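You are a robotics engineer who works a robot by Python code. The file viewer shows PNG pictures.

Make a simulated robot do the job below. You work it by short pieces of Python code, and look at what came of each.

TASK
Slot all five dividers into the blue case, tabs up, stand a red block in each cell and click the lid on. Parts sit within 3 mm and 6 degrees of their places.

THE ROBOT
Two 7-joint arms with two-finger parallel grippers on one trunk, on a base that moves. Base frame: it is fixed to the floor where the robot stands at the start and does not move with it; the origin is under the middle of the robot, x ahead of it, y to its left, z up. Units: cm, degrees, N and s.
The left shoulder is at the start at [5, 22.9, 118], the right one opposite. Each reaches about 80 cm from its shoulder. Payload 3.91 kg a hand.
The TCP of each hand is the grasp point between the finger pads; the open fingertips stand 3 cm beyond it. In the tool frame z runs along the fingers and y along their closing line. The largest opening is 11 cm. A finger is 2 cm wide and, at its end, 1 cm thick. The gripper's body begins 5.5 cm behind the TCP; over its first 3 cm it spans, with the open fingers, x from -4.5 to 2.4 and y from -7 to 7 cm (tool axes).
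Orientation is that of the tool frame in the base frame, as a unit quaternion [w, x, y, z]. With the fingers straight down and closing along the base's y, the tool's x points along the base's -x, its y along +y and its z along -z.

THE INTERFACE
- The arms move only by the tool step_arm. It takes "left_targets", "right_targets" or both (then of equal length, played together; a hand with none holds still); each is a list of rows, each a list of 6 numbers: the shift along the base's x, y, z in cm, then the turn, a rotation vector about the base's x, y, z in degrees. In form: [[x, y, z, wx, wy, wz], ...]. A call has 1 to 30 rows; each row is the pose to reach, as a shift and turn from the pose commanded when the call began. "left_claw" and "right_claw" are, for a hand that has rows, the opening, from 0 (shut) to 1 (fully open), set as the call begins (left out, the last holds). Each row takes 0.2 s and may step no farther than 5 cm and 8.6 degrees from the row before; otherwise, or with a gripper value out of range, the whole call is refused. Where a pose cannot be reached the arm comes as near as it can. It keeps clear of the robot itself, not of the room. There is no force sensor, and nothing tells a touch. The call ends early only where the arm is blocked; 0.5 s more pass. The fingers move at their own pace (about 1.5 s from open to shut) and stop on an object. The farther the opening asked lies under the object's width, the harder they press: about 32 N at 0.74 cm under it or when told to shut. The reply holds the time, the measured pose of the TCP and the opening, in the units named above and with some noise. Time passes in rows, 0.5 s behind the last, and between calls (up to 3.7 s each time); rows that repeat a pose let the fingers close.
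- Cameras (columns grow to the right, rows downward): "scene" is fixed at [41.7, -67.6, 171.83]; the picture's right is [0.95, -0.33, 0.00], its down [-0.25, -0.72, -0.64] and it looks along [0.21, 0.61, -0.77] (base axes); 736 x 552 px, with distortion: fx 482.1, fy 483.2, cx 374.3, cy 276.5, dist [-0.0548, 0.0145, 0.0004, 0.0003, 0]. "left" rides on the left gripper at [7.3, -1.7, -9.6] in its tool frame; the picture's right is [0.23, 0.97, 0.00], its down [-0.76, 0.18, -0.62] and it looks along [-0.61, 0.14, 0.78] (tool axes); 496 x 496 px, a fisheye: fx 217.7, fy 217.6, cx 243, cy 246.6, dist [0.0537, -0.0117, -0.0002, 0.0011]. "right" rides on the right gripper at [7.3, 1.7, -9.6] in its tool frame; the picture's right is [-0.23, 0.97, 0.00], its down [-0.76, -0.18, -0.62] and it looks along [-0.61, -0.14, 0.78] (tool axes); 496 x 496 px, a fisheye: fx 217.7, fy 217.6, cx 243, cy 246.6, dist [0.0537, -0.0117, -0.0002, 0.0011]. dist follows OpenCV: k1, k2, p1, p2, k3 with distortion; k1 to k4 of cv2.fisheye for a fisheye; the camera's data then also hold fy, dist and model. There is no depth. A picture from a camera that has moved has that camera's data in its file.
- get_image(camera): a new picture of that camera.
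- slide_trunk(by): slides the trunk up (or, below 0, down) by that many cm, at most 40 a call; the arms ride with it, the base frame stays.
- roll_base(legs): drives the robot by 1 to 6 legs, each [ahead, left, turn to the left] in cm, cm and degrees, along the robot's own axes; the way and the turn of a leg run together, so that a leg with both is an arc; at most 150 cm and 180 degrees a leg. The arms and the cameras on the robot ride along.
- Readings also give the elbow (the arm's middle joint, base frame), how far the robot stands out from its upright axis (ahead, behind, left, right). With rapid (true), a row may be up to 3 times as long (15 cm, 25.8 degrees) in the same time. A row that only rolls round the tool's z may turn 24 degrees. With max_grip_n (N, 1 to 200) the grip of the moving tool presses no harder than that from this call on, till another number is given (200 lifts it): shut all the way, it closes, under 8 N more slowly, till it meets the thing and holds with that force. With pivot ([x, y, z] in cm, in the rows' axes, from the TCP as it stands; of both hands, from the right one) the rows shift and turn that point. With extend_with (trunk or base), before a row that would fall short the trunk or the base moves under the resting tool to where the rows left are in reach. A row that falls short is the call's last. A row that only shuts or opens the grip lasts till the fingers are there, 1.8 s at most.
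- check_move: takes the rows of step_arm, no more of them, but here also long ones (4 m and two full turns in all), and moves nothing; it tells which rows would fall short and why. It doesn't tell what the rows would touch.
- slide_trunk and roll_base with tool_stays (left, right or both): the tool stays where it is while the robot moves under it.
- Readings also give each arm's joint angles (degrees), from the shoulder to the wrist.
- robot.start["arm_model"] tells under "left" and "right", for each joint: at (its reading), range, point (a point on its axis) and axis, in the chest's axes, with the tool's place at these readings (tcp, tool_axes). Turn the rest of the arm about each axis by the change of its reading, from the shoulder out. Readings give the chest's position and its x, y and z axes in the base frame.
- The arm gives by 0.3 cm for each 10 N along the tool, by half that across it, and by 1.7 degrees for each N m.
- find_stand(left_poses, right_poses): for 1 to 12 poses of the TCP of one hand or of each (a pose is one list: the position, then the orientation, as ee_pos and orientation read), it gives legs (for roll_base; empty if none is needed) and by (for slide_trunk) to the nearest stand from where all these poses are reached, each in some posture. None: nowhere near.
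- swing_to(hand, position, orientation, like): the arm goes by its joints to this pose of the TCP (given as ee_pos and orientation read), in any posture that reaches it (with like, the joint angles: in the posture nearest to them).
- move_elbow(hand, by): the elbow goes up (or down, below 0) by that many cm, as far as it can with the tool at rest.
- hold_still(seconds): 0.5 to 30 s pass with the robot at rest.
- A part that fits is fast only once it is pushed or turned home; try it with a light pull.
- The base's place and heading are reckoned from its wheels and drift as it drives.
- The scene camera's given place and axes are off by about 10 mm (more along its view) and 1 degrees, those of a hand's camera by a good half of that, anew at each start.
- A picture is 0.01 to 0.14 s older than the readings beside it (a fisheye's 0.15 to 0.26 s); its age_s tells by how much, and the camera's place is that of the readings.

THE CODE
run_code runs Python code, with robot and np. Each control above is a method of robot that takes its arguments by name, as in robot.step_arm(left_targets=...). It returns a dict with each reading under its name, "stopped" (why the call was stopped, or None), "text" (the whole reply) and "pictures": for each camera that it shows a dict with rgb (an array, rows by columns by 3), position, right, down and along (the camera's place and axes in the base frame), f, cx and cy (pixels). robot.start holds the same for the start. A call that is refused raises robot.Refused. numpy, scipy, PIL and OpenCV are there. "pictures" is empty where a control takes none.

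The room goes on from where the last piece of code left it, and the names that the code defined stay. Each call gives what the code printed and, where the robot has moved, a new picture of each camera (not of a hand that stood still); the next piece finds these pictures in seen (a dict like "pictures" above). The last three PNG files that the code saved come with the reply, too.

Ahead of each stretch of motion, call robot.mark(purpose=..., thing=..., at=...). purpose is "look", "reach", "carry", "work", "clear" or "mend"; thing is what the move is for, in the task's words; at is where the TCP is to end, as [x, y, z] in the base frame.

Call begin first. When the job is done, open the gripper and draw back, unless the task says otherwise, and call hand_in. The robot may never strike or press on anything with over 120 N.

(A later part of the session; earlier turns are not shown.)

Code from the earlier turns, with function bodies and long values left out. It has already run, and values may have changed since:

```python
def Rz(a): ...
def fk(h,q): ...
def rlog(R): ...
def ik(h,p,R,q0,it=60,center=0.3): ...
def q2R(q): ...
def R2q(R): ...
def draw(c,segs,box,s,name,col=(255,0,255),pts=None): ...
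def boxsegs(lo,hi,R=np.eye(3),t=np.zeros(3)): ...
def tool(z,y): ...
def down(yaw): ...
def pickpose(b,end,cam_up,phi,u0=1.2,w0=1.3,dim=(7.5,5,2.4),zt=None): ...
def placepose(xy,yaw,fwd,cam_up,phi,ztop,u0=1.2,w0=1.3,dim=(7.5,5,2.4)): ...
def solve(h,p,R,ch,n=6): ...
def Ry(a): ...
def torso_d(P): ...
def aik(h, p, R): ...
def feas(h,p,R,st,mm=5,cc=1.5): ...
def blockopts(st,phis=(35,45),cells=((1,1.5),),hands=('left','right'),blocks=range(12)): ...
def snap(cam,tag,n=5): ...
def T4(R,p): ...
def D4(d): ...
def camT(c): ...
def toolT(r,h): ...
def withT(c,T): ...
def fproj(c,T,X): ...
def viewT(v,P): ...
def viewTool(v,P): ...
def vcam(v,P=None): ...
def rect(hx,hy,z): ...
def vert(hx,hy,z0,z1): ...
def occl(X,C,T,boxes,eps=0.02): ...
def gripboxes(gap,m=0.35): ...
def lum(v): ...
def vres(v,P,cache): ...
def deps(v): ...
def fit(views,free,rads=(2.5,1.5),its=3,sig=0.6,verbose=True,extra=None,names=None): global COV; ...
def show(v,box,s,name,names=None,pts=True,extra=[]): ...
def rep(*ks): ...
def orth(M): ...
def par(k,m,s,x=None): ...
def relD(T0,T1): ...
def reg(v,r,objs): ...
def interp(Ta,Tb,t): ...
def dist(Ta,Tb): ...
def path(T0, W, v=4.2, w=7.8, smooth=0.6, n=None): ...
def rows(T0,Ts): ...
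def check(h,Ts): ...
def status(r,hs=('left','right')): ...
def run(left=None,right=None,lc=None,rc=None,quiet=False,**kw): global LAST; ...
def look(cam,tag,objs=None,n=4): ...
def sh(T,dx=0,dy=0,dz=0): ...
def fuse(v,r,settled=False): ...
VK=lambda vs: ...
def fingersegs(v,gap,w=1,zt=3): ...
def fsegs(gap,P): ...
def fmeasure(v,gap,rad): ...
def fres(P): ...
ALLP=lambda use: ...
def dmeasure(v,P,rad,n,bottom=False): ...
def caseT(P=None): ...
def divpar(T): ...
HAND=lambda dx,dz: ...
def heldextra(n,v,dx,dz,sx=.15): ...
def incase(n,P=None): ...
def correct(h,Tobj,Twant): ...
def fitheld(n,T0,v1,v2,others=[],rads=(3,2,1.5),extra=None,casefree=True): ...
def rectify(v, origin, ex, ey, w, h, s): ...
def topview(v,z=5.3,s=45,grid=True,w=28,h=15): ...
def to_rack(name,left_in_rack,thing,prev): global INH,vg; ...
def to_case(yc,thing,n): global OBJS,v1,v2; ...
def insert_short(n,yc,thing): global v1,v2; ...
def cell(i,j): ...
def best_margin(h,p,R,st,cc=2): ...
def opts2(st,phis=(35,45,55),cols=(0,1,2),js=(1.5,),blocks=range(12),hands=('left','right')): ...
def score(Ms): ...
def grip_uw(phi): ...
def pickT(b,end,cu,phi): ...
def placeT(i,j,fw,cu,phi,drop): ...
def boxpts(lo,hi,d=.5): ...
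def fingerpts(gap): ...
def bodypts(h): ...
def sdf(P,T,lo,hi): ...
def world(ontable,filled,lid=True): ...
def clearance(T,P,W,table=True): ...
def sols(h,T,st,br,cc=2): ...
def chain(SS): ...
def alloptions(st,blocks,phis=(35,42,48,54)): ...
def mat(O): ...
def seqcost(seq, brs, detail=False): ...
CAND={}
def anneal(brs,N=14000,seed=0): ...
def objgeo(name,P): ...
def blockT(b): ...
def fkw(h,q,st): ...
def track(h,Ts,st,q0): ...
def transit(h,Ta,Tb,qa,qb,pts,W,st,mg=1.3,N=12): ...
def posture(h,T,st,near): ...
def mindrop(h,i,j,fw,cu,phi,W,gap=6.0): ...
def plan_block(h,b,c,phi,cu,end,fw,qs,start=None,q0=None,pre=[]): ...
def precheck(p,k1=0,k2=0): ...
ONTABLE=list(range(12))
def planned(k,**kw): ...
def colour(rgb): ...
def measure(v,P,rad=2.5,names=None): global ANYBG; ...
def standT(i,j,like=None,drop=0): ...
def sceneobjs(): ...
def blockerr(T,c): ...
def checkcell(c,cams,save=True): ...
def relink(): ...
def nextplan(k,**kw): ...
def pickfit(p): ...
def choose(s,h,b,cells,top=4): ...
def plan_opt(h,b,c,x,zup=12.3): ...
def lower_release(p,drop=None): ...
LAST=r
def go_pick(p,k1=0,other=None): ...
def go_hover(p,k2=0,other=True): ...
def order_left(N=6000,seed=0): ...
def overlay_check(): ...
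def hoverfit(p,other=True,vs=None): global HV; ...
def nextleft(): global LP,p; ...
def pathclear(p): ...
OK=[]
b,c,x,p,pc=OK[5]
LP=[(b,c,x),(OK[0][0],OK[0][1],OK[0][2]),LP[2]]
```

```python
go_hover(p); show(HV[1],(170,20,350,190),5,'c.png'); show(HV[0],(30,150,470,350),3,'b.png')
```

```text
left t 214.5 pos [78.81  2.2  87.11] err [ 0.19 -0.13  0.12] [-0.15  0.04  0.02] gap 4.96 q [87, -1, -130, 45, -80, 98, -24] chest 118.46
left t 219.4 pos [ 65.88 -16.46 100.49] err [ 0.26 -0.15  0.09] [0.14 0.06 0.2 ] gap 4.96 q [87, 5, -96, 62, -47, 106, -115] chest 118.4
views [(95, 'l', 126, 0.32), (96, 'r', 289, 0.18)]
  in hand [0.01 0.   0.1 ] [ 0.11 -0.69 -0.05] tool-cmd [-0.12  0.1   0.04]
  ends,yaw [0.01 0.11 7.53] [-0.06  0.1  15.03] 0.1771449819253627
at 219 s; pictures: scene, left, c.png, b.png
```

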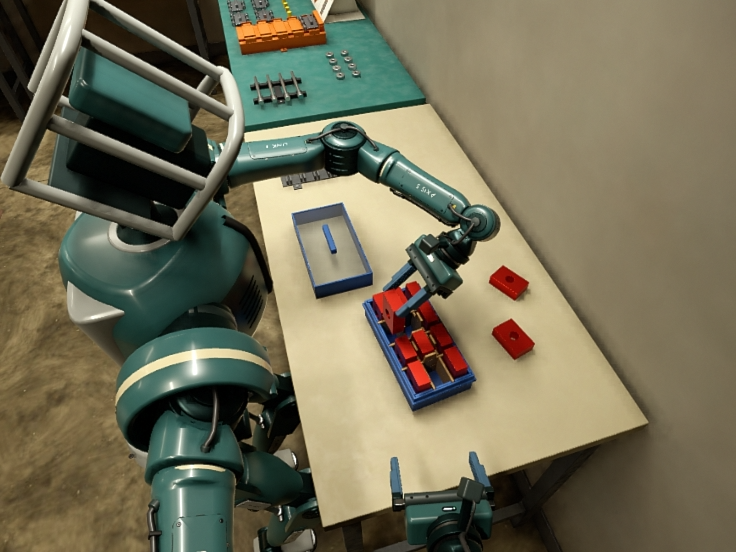

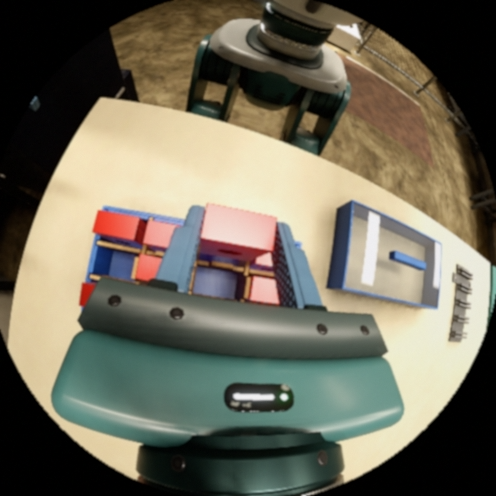

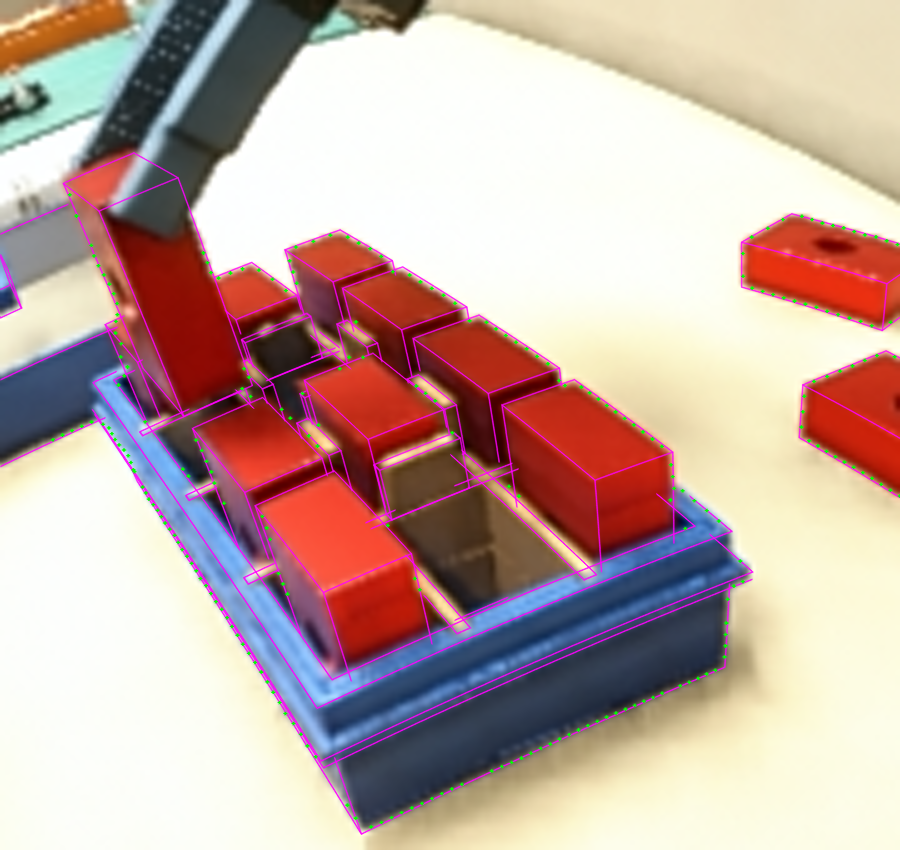

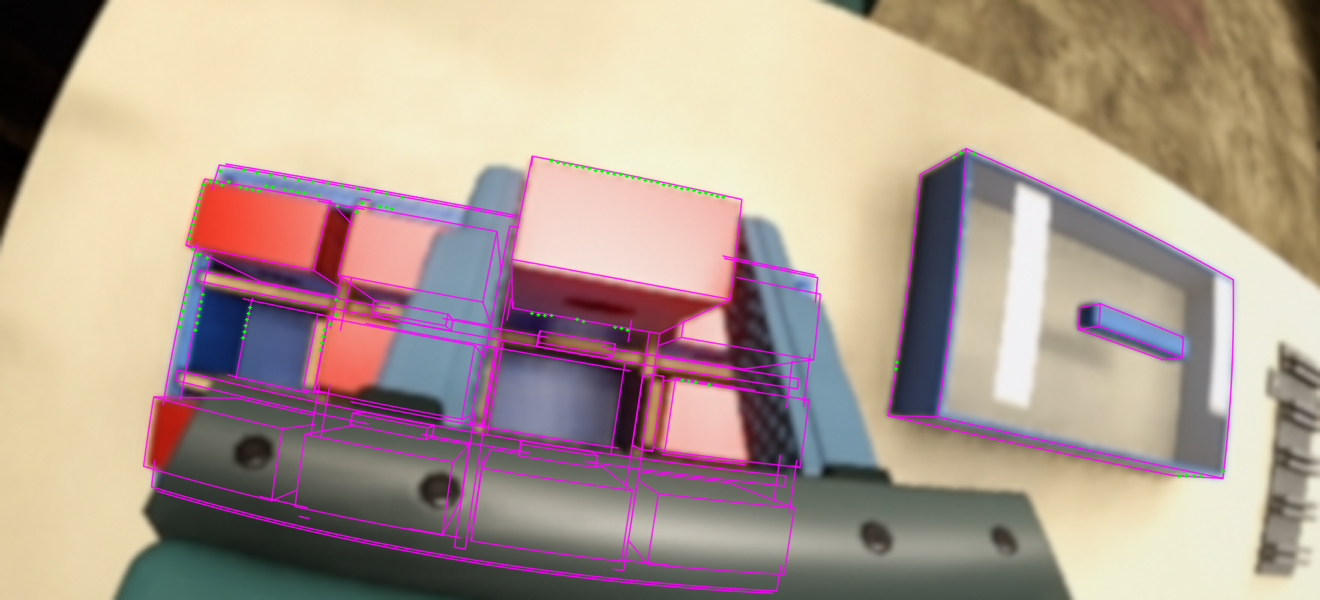

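```python
lower_release(p)
nextleft()
print(pathclear(p))
```

```text
offset 0.11 0.61
  drop 1.9
left t 221.5 pos [ 65.87 -16.49  94.86] err [ 0.17 -0.08  0.12] [ 0.31 -0.16 -0.18] gap 4.96 q [83, 2, -100, 58, -50, 103, -120] chest 118.26
left t 222.1 pos [ 65.97 -16.55  95.01] err [ 0.27 -0.14  0.27] [ 0.31 -0.16 -0.18] gap 5.94 q [83, 2, -100, 58, -50, 103, -120] chest 118.26
block 9 (1, 2) pick clear (np.float64(3.264697225233192), 'table') (np.float64(9.835153879544826), 'blk7') drop 1.9
  reach [(152, 'slerp', 14, 112, np.float64(2.1)), (152, 'joint', 16, 113, np.float64(2.1)), (154, 'half', 16, 113, np.float64(2.1)), (158, 'jrot', 16, 113, np.float64(2.1))]
  carry [(227, 'joint', 21, 137, np.float64(5.6)), (228, 'half', 17, 137, np.float64(5.6)), (231, 'jrot', 14, 137, np.float64(4.9)), (234, 'slerp', 14, 133, np.float64(4.2))]
  check 23 every row is in reach
  path clearance (np.float64(1.599938191915487), 'cell23') (np.float64(1.2755420564600497), 'cell11')
1.2755420564600497
at 222 s; pictures: scene, left
```

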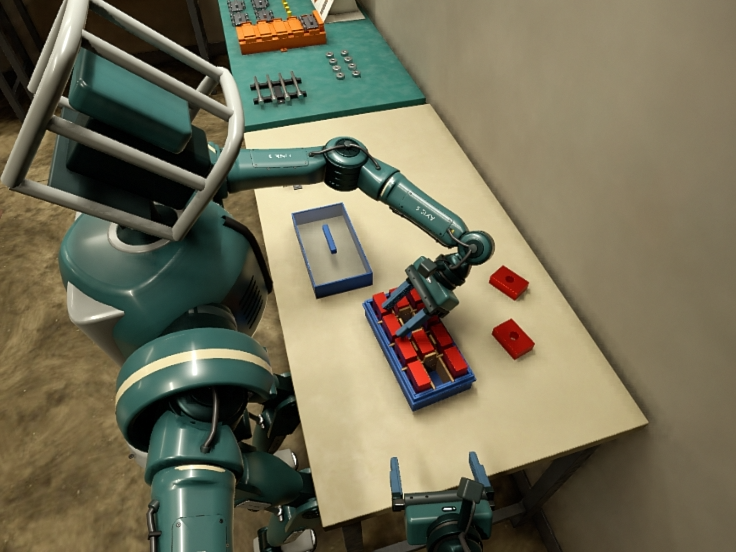

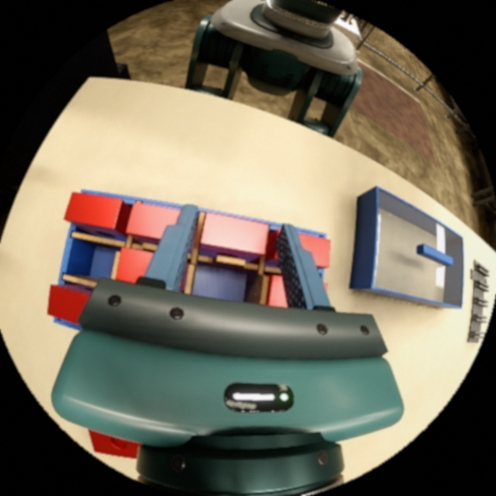

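```python
assert pathclear(p)>.4
go_pick(p); vs=overlay_check()
```

```text
path clearance (np.float64(1.599938191915487), 'cell23') (np.float64(1.2755420564600497), 'cell11')
left t 226.6 pos [92.94 -5.53 86.67] err [ 0.19 -0.08  0.  ] [-0.02  0.16  0.09] gap 7.34 q [70, 20, -90, 40, -40, 42, -78] chest 118.3
views [(97, 'l', 208, 0.12)]
  block vs planned grip [ 0.02 -0.04 -0.26] [-0.26 -0.11  0.05] tool-cmd [-0.02 -0.03  0.25]
at 227 s; pictures: scene, left, a.png, c.png
```

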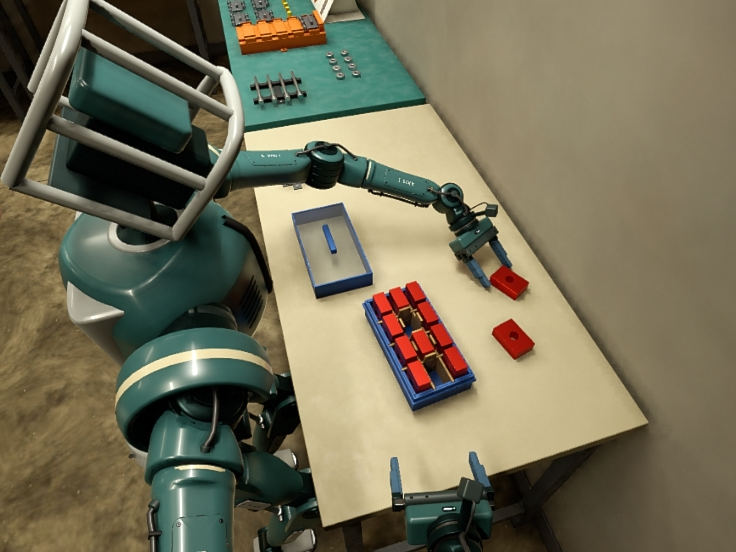

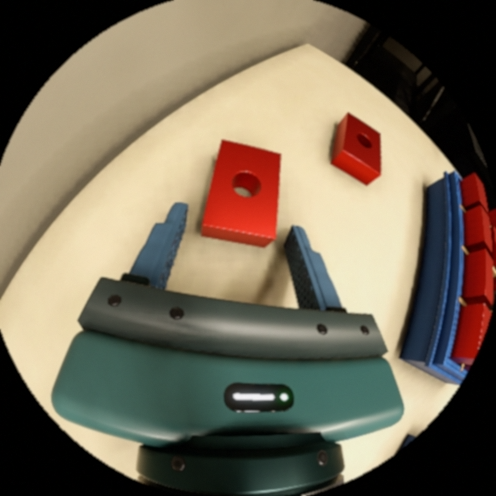

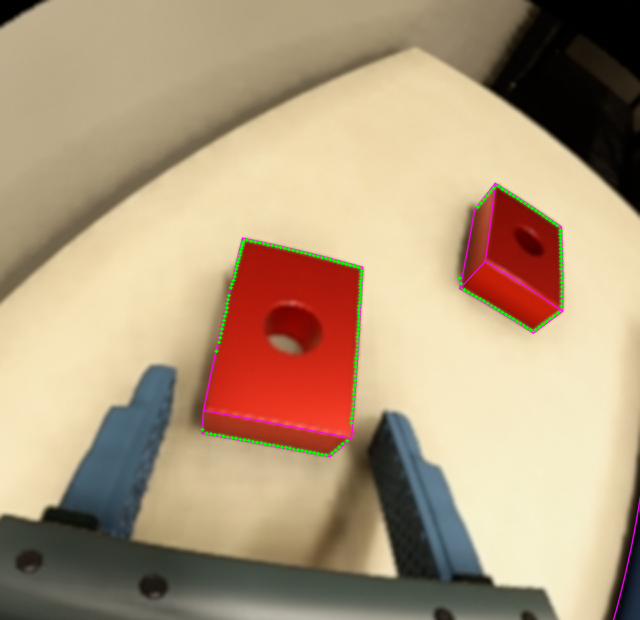

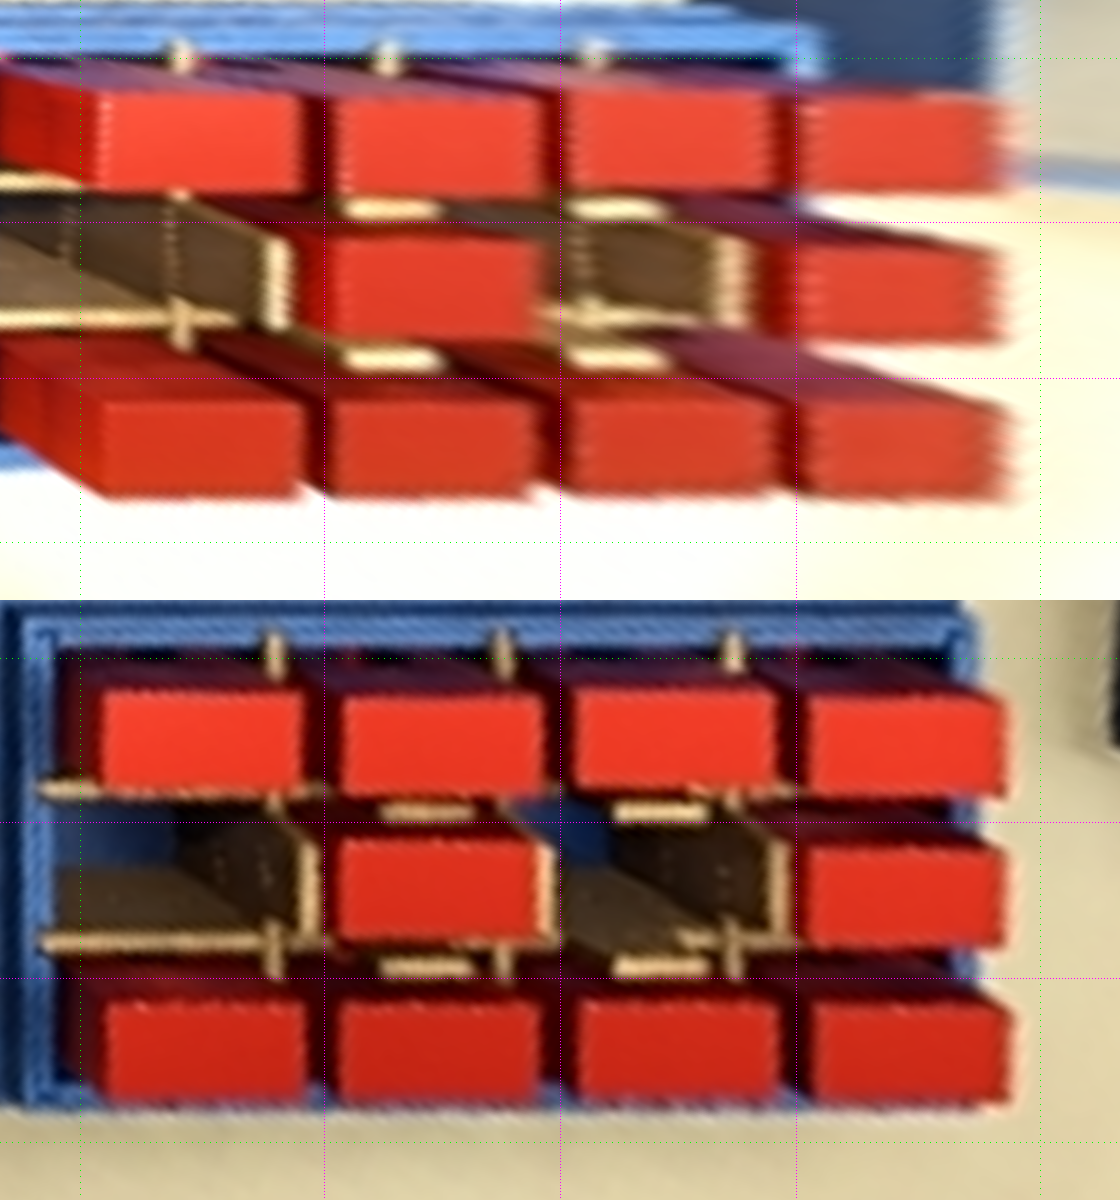

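```python
go_hover(p); show(HV[1],(170,20,350,190),5,'c.png'); show(HV[0],(30,30,470,330),3,'b.png')
```

```text
left t 227.6 pos [93.03 -5.52 86.6 ] err [ 0.26 -0.1   0.14] [-0.18  0.19 -0.13] gap 4.94 q [69, 20, -90, 39, -40, 42, -78] chest 118.3
left t 232.7 pos [ 66.29 -16.42 100.71] err [ 0.26 -0.14  0.05] [0.06 0.22 0.38] gap 4.94 q [129, -3, -124, 118, -104, 60, -53] chest 118.38
views [(100, 'l', 435, 0.29), (101, 'r', 251, 0.22)]
  in hand [ 0.02 -0.01  0.14] [0.   0.29 0.16] tool-cmd [-0.18  0.11 -0.01]
  ends,yaw [-0.29  0.13 15.01] [-0.37  0.09  7.51] 0.33774089077672037
at 233 s; pictures: scene, left, c.png, b.png
```

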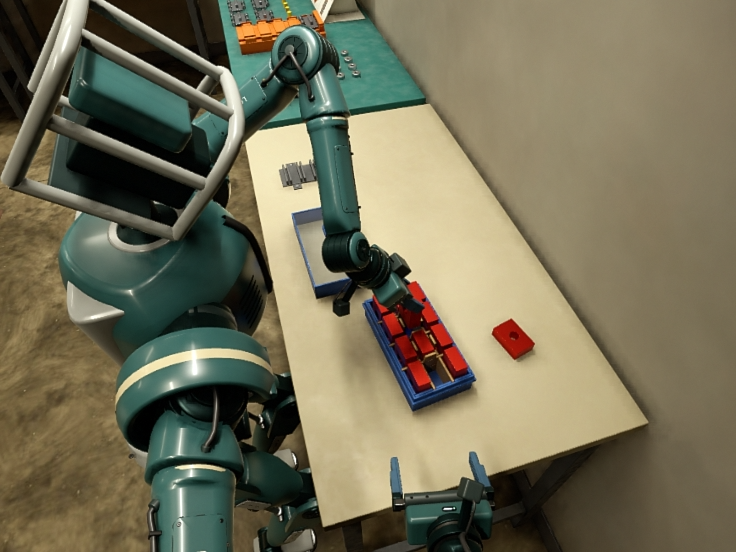

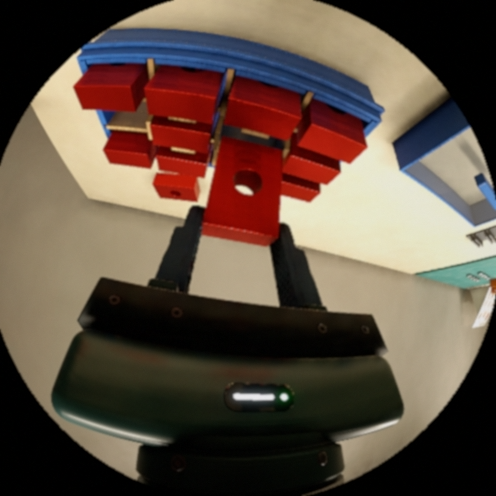

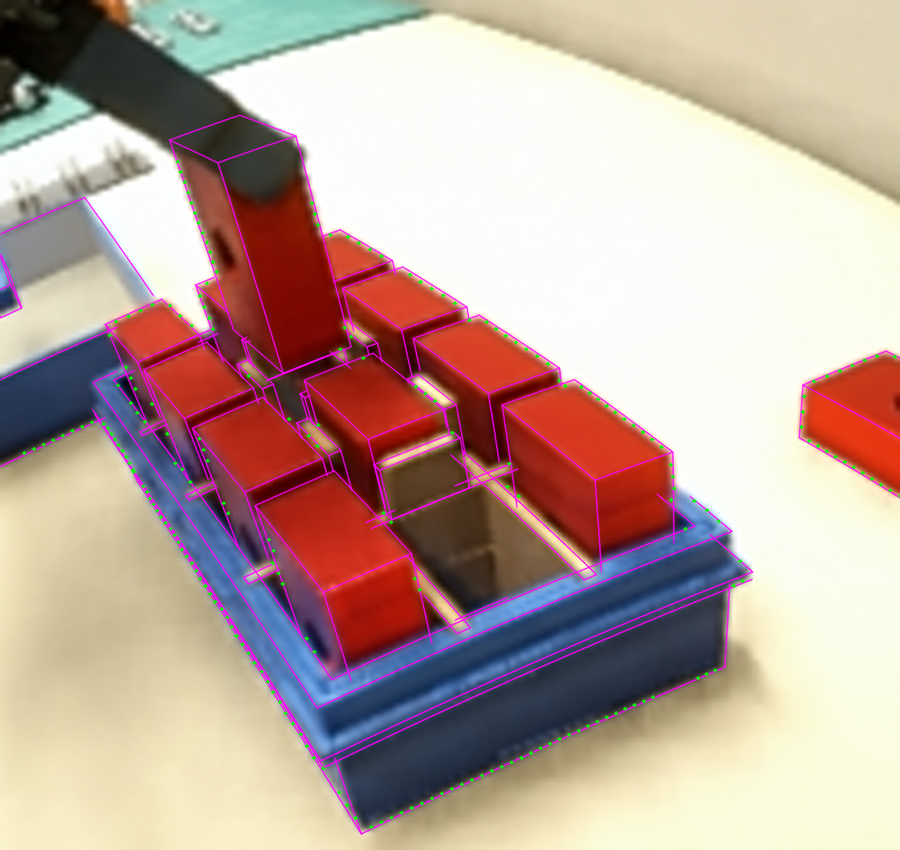

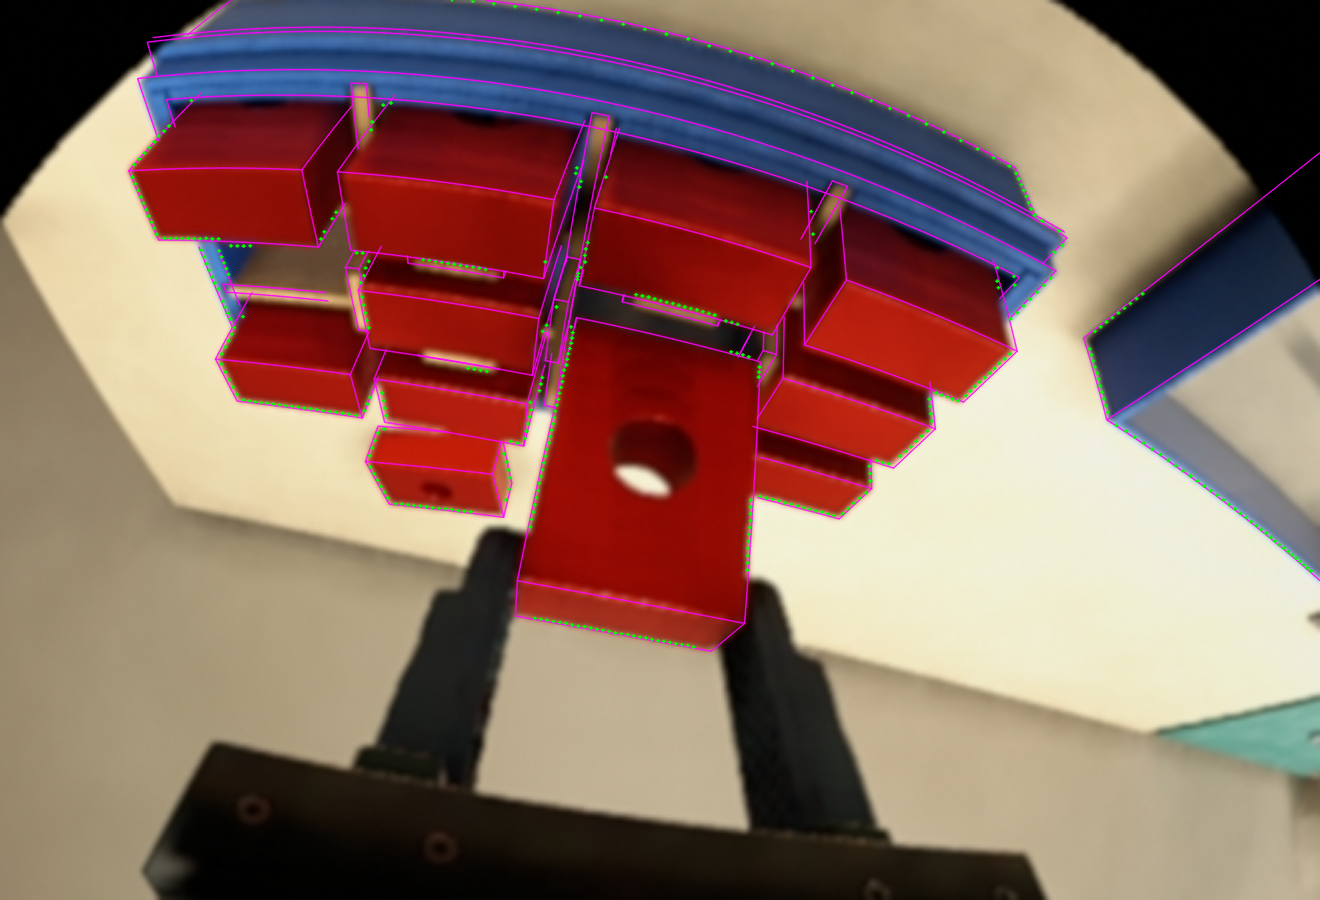

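```python
lower_release(p)
nextleft()
print(pathclear(p))
```

```text
offset 0.35 0.71
  drop 1.95
left t 234.7 pos [ 66.65 -16.58  95.04] err [ 0.33 -0.19 -0.05] [-0.09  0.17  0.17] gap 4.94 q [119, -6, -128, 116, -114, 62, -47] chest 118.43
left t 235.5 pos [ 66.65 -16.59  95.04] err [ 0.33 -0.2  -0.05] [-0.09  0.17  0.17] gap 5.91 q [119, -6, -128, 116, -114, 62, -47] chest 118.43
block 7 (1, 0) pick clear (np.float64(3.264697225233192), 'table') (np.float64(6.282469585889103), 'case') drop 1.9
  reach [(230, 'joint', 19, 127, np.float64(4.9)), (231, 'slerp', 22, 125, np.float64(3.5)), (232, 'half', 22, 127, np.float64(4.9)), (246, 'jrot', 21, 127, np.float64(3.5))]
  carry [(197, 'joint', 13, 127, np.float64(4.9)), (199, 'half', 12, 127, np.float64(5.6)), (200, 'slerp', 12, 125, np.float64(5.6)), (201, 'jrot', 12, 127, np.float64(5.6))]
  check 23 every row is in reach
  path clearance (np.float64(1.0298810105990501), 'cell20') (np.float64(1.2816629438080247), 'cell20')
1.0298810105990501
at 236 s; pictures: scene, left
```

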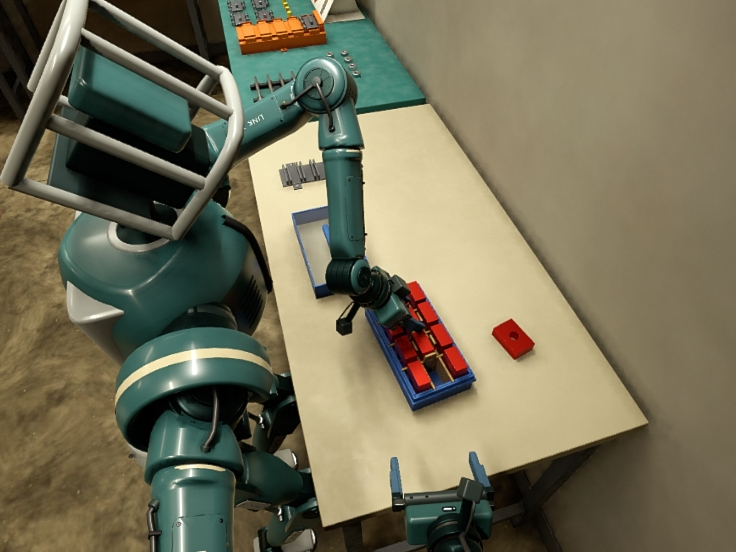

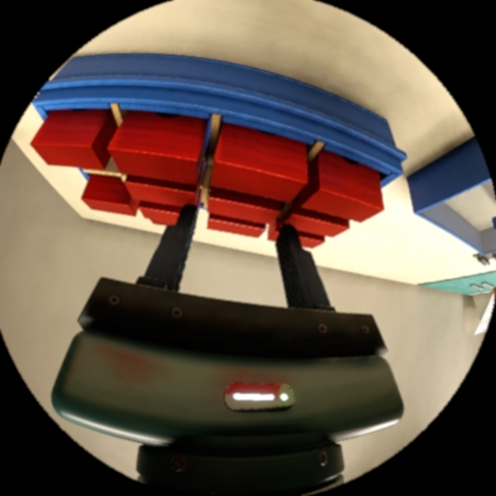

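```python
assert pathclear(p)>.4
go_pick(p); vs=overlay_check()
```

```text
path clearance (np.float64(1.0298810105990501), 'cell20') (np.float64(1.2816629438080247), 'cell20')
left t 240.4 pos [ 87.47 -19.21  86.71] err [ 0.34 -0.18  0.04] [0.07 0.02 0.02] gap 7.36 q [66, 9, -83, 44, -56, 44, -72] chest 118.43
views [(102, 'l', 140, 0.14)]
  block vs planned grip [ 0.08 -0.15 -0.23] [0.03 0.17 0.05] tool-cmd [-0.13 -0.11  0.24]
at 240 s; pictures: scene, left, a.png, c.png
```

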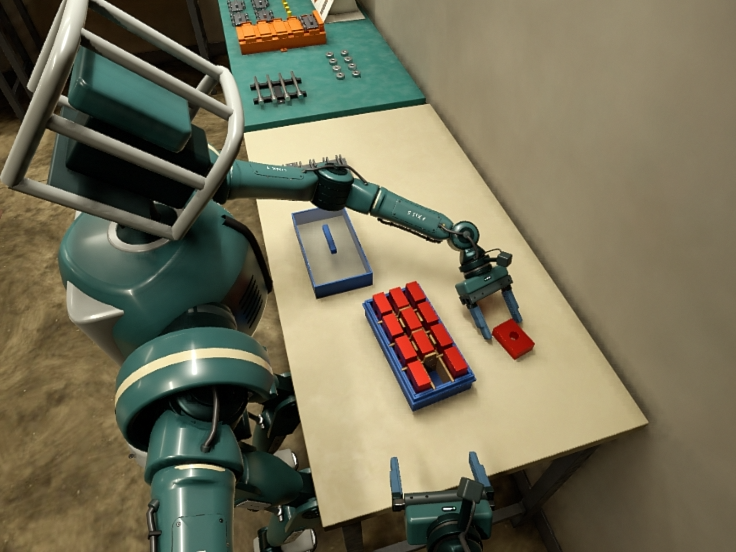

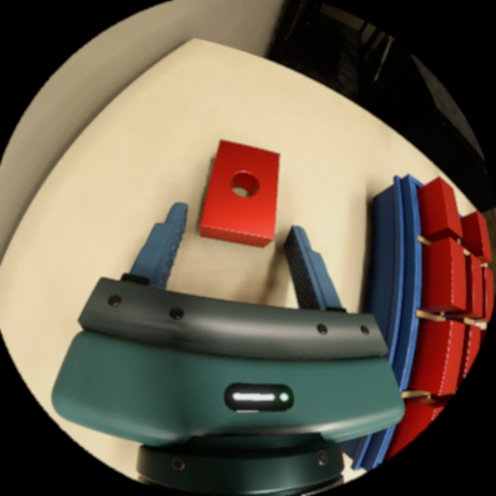

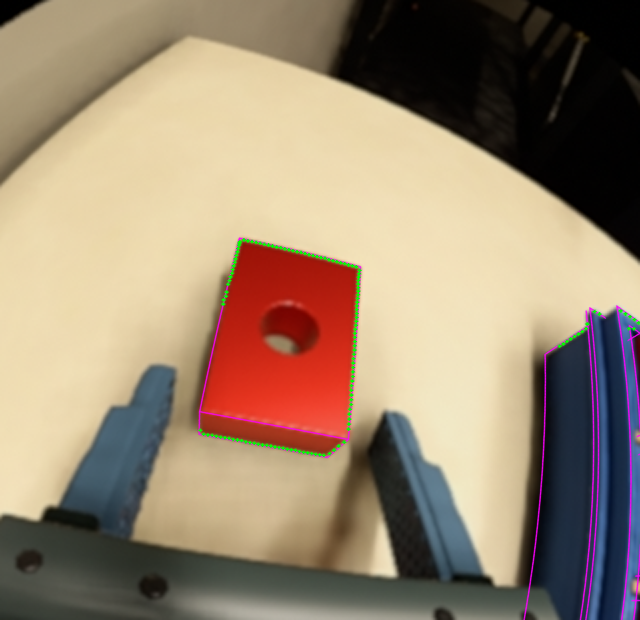

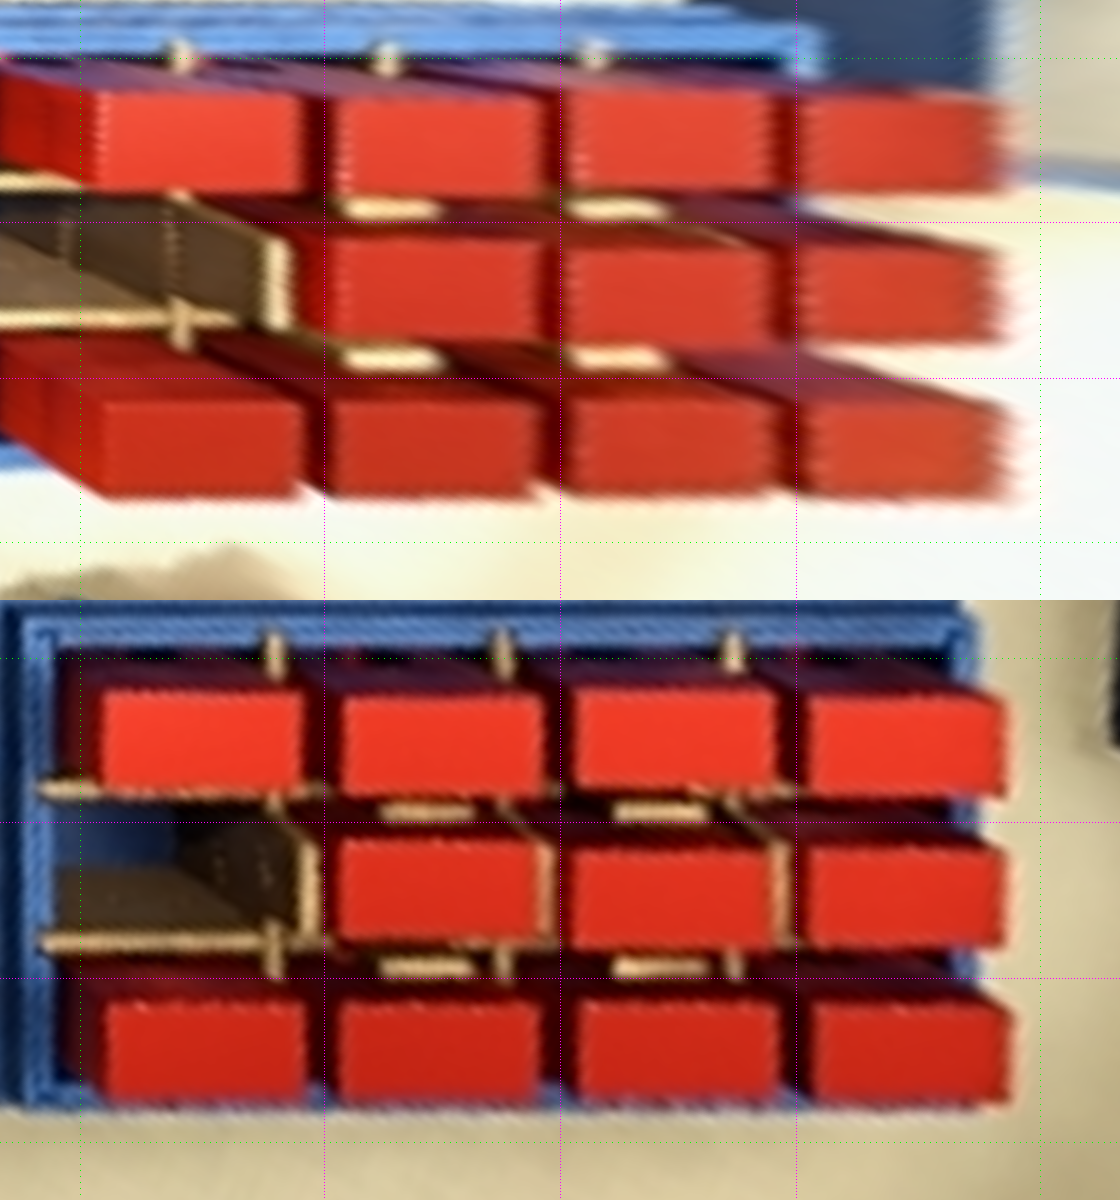

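```python
go_hover(p); show(HV[1],(170,20,350,190),5,'c.png'); show(HV[0],(30,30,470,330),3,'b.png')
```

```text
left t 241.4 pos [ 87.48 -19.15  86.6 ] err [ 0.24 -0.22  0.14] [-0.24  0.13 -0.23] gap 4.97 q [66, 9, -82, 42, -56, 44, -73] chest 118.43
left t 246.1 pos [ 66.97 -28.34 100.75] err [ 0.22 -0.28  0.09] [0.21 0.01 0.3 ] gap 4.97 q [115, -17, -113, 94, -102, 74, -63] chest 118.49
views [(105, 'l', 328, 0.23), (106, 'r', 179, 0.2)]
  in hand [-0.03  0.    0.1 ] [0.07 0.28 0.02] tool-cmd [-0.18 -0.04  0.02]
  ends,yaw [-0.26 -0.02 14.99] [-0.3   0.    7.49] 0.2769537277098187
at 246 s; pictures: scene, left, c.png, b.png
```

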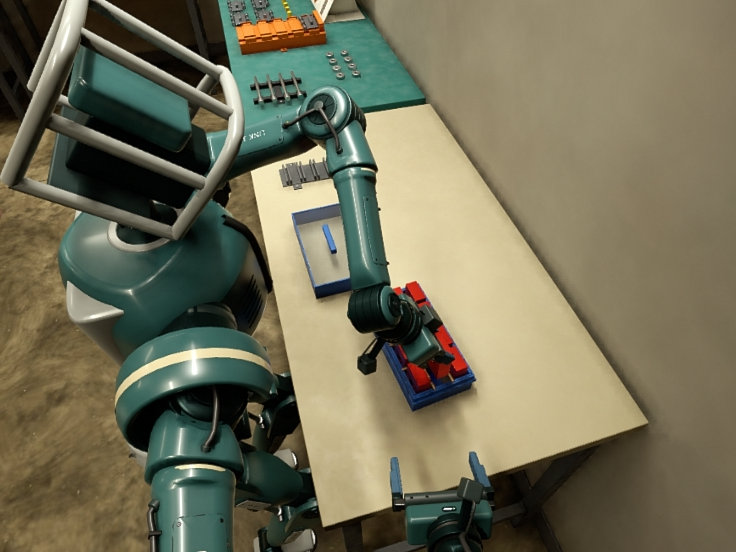

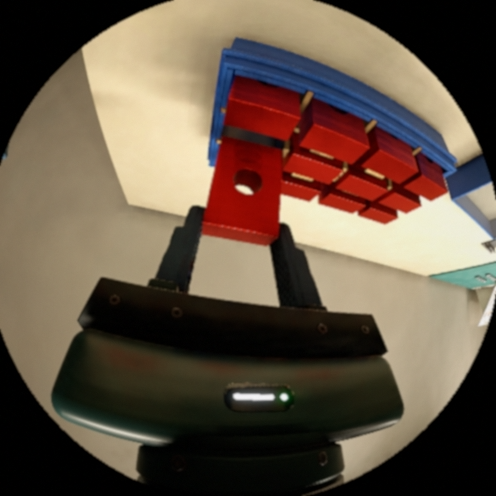

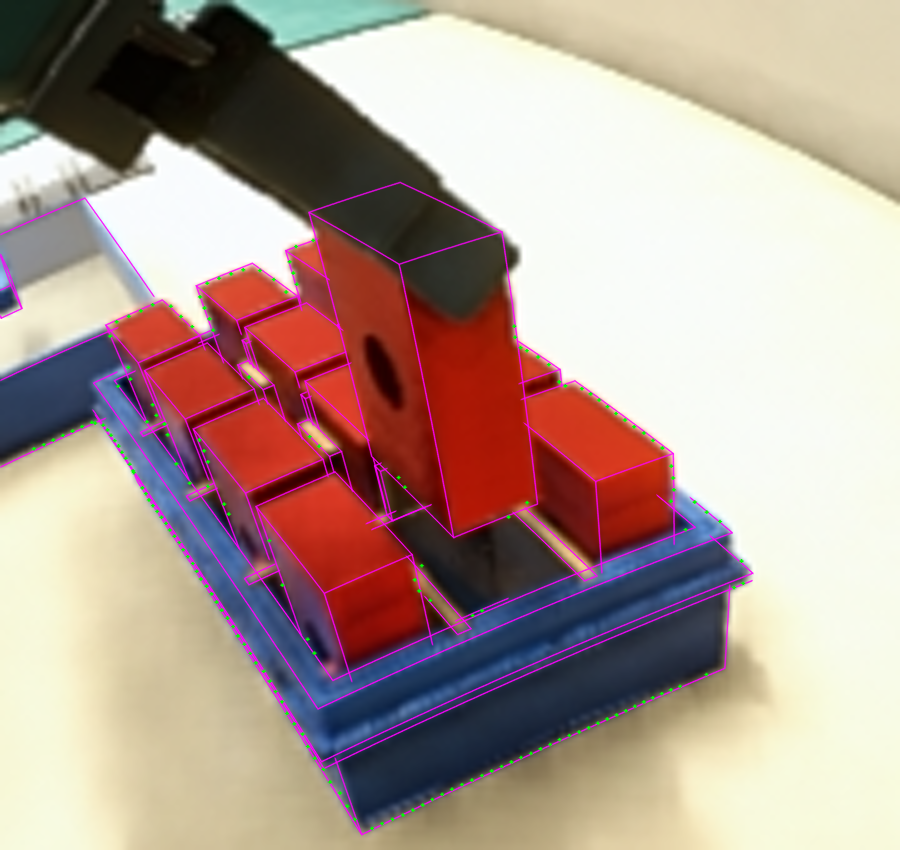

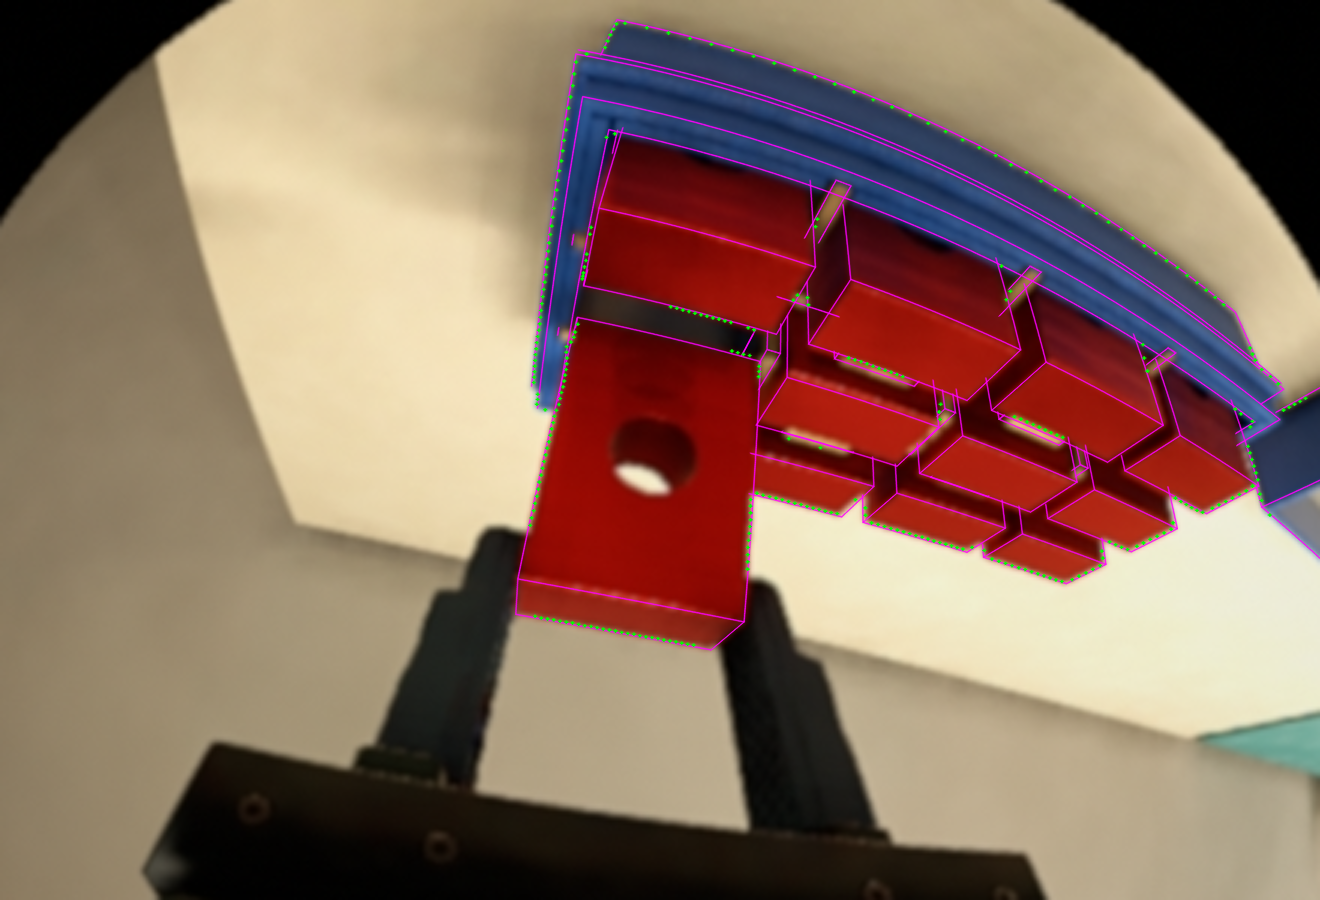

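```python
lower_release(p)
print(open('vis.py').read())
```

```text
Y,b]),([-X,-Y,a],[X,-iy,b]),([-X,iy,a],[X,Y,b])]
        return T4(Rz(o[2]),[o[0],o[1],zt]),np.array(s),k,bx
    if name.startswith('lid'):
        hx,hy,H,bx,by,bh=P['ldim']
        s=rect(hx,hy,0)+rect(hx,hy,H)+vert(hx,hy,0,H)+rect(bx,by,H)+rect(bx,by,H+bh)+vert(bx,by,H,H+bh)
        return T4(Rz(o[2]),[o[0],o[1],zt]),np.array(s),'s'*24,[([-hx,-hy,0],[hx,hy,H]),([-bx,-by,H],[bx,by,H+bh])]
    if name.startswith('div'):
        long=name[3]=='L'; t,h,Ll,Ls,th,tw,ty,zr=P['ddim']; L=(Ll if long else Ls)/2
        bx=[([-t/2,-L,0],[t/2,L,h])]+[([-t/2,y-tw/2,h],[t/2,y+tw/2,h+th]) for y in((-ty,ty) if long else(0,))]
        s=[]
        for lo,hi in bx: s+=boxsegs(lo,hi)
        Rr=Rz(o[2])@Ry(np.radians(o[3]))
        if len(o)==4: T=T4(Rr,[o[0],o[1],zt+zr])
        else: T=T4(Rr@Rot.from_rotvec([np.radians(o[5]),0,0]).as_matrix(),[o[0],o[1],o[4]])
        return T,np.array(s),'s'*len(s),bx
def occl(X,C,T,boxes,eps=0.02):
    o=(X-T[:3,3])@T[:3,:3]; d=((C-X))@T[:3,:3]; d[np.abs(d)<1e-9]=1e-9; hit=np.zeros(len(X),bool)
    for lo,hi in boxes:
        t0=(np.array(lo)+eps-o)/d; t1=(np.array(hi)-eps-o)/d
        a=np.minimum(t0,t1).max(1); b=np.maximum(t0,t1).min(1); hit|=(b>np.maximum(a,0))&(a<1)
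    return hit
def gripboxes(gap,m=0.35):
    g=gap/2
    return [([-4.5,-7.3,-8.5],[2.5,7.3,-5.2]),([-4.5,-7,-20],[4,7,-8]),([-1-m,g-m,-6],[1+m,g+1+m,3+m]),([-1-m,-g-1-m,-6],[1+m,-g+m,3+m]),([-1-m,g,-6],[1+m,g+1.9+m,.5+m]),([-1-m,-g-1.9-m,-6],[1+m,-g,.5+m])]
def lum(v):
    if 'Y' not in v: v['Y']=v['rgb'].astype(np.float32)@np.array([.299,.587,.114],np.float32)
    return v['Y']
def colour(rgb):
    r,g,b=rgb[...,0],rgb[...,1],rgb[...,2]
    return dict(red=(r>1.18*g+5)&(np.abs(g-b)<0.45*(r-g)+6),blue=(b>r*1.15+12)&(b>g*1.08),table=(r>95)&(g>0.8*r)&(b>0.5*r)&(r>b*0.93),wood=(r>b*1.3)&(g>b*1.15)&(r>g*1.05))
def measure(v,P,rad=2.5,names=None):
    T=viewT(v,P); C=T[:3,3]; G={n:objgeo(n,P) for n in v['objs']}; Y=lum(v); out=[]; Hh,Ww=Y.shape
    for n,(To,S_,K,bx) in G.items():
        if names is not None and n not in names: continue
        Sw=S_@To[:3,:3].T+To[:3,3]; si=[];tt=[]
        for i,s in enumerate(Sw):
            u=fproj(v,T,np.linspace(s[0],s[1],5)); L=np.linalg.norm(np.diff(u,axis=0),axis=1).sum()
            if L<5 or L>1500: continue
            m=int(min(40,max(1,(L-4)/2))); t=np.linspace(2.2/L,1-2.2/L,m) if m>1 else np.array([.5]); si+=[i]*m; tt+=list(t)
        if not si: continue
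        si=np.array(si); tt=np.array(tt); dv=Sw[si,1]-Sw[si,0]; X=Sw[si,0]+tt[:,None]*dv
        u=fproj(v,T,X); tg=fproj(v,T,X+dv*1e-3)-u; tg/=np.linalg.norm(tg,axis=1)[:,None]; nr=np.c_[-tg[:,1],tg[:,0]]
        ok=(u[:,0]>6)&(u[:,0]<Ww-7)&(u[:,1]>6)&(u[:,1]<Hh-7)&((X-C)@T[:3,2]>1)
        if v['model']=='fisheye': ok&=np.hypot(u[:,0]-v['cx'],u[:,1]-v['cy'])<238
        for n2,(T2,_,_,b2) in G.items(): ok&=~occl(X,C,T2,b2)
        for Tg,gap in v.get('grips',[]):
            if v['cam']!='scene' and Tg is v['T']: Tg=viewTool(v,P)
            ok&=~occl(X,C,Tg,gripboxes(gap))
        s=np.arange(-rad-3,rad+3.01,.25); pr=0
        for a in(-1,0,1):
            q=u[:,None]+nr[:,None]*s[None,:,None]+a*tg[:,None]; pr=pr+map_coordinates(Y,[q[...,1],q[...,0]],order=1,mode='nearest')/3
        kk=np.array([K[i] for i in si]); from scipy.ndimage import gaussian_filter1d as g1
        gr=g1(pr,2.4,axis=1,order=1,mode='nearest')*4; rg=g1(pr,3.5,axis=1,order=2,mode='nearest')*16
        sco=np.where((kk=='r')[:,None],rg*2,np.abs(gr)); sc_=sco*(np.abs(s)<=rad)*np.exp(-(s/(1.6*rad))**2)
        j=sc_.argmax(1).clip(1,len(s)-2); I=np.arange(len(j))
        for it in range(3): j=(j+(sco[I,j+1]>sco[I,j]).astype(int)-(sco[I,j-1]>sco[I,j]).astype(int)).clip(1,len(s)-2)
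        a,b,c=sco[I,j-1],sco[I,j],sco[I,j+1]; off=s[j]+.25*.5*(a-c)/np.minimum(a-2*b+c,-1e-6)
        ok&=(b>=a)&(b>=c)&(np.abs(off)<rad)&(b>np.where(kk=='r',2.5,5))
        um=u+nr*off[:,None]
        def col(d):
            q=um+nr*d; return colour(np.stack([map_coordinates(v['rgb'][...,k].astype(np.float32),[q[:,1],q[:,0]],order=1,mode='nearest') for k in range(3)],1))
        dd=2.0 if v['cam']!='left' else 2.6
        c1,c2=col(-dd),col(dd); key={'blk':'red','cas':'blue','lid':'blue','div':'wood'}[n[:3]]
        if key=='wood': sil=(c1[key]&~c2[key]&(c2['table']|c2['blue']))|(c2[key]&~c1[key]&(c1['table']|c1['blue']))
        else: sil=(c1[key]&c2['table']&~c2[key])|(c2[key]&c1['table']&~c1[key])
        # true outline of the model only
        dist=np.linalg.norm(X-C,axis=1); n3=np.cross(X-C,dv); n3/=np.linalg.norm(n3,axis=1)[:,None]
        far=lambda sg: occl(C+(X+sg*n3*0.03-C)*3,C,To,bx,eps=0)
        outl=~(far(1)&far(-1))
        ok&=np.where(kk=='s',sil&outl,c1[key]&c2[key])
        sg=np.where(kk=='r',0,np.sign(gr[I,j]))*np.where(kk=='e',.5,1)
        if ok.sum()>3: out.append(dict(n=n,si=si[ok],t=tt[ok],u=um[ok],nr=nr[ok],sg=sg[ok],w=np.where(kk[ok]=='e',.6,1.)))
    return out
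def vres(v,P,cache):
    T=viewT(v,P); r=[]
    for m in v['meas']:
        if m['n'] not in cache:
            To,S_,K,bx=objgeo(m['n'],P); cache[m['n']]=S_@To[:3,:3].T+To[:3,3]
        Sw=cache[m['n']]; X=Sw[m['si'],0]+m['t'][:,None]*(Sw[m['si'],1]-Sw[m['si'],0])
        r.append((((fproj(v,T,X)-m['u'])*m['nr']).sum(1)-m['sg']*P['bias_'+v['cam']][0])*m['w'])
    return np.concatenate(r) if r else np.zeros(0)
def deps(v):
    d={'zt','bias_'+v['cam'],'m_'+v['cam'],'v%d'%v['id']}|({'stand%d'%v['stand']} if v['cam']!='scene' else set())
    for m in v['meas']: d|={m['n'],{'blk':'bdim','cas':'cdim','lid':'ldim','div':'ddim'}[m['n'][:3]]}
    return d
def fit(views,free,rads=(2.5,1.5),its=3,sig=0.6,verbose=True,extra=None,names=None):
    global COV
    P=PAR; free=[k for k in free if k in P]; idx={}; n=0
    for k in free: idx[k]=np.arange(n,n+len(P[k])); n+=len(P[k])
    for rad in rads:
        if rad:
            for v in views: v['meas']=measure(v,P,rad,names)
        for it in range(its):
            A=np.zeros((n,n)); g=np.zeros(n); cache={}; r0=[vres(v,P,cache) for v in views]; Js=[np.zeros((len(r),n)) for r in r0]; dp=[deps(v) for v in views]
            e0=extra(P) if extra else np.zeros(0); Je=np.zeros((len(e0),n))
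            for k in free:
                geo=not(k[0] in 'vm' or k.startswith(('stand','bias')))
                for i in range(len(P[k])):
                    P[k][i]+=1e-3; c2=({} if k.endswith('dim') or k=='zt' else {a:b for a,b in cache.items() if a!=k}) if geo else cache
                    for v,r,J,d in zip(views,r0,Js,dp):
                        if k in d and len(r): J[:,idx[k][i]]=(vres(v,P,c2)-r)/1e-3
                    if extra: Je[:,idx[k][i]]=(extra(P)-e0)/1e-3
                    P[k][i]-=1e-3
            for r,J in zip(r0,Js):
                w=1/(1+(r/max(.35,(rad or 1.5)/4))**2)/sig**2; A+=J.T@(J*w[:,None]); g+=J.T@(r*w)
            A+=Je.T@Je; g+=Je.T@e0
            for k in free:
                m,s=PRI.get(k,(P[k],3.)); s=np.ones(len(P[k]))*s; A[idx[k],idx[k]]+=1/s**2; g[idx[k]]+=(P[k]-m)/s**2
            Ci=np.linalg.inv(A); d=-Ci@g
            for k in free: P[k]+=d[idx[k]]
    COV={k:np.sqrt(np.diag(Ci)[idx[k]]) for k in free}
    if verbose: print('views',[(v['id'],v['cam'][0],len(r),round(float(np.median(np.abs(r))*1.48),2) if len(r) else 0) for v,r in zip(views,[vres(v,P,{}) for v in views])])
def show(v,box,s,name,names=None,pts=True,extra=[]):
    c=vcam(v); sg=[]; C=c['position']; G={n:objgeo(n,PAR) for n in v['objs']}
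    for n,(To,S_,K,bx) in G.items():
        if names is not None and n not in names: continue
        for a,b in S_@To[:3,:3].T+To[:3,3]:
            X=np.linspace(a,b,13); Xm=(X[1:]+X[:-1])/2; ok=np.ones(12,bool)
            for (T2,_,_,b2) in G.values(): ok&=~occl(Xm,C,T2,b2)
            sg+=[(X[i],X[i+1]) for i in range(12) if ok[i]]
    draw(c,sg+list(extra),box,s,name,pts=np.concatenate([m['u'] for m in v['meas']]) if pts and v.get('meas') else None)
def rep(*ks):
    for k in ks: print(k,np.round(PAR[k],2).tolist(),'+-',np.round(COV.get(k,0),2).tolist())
at 249 s; pictures: scene, left
```

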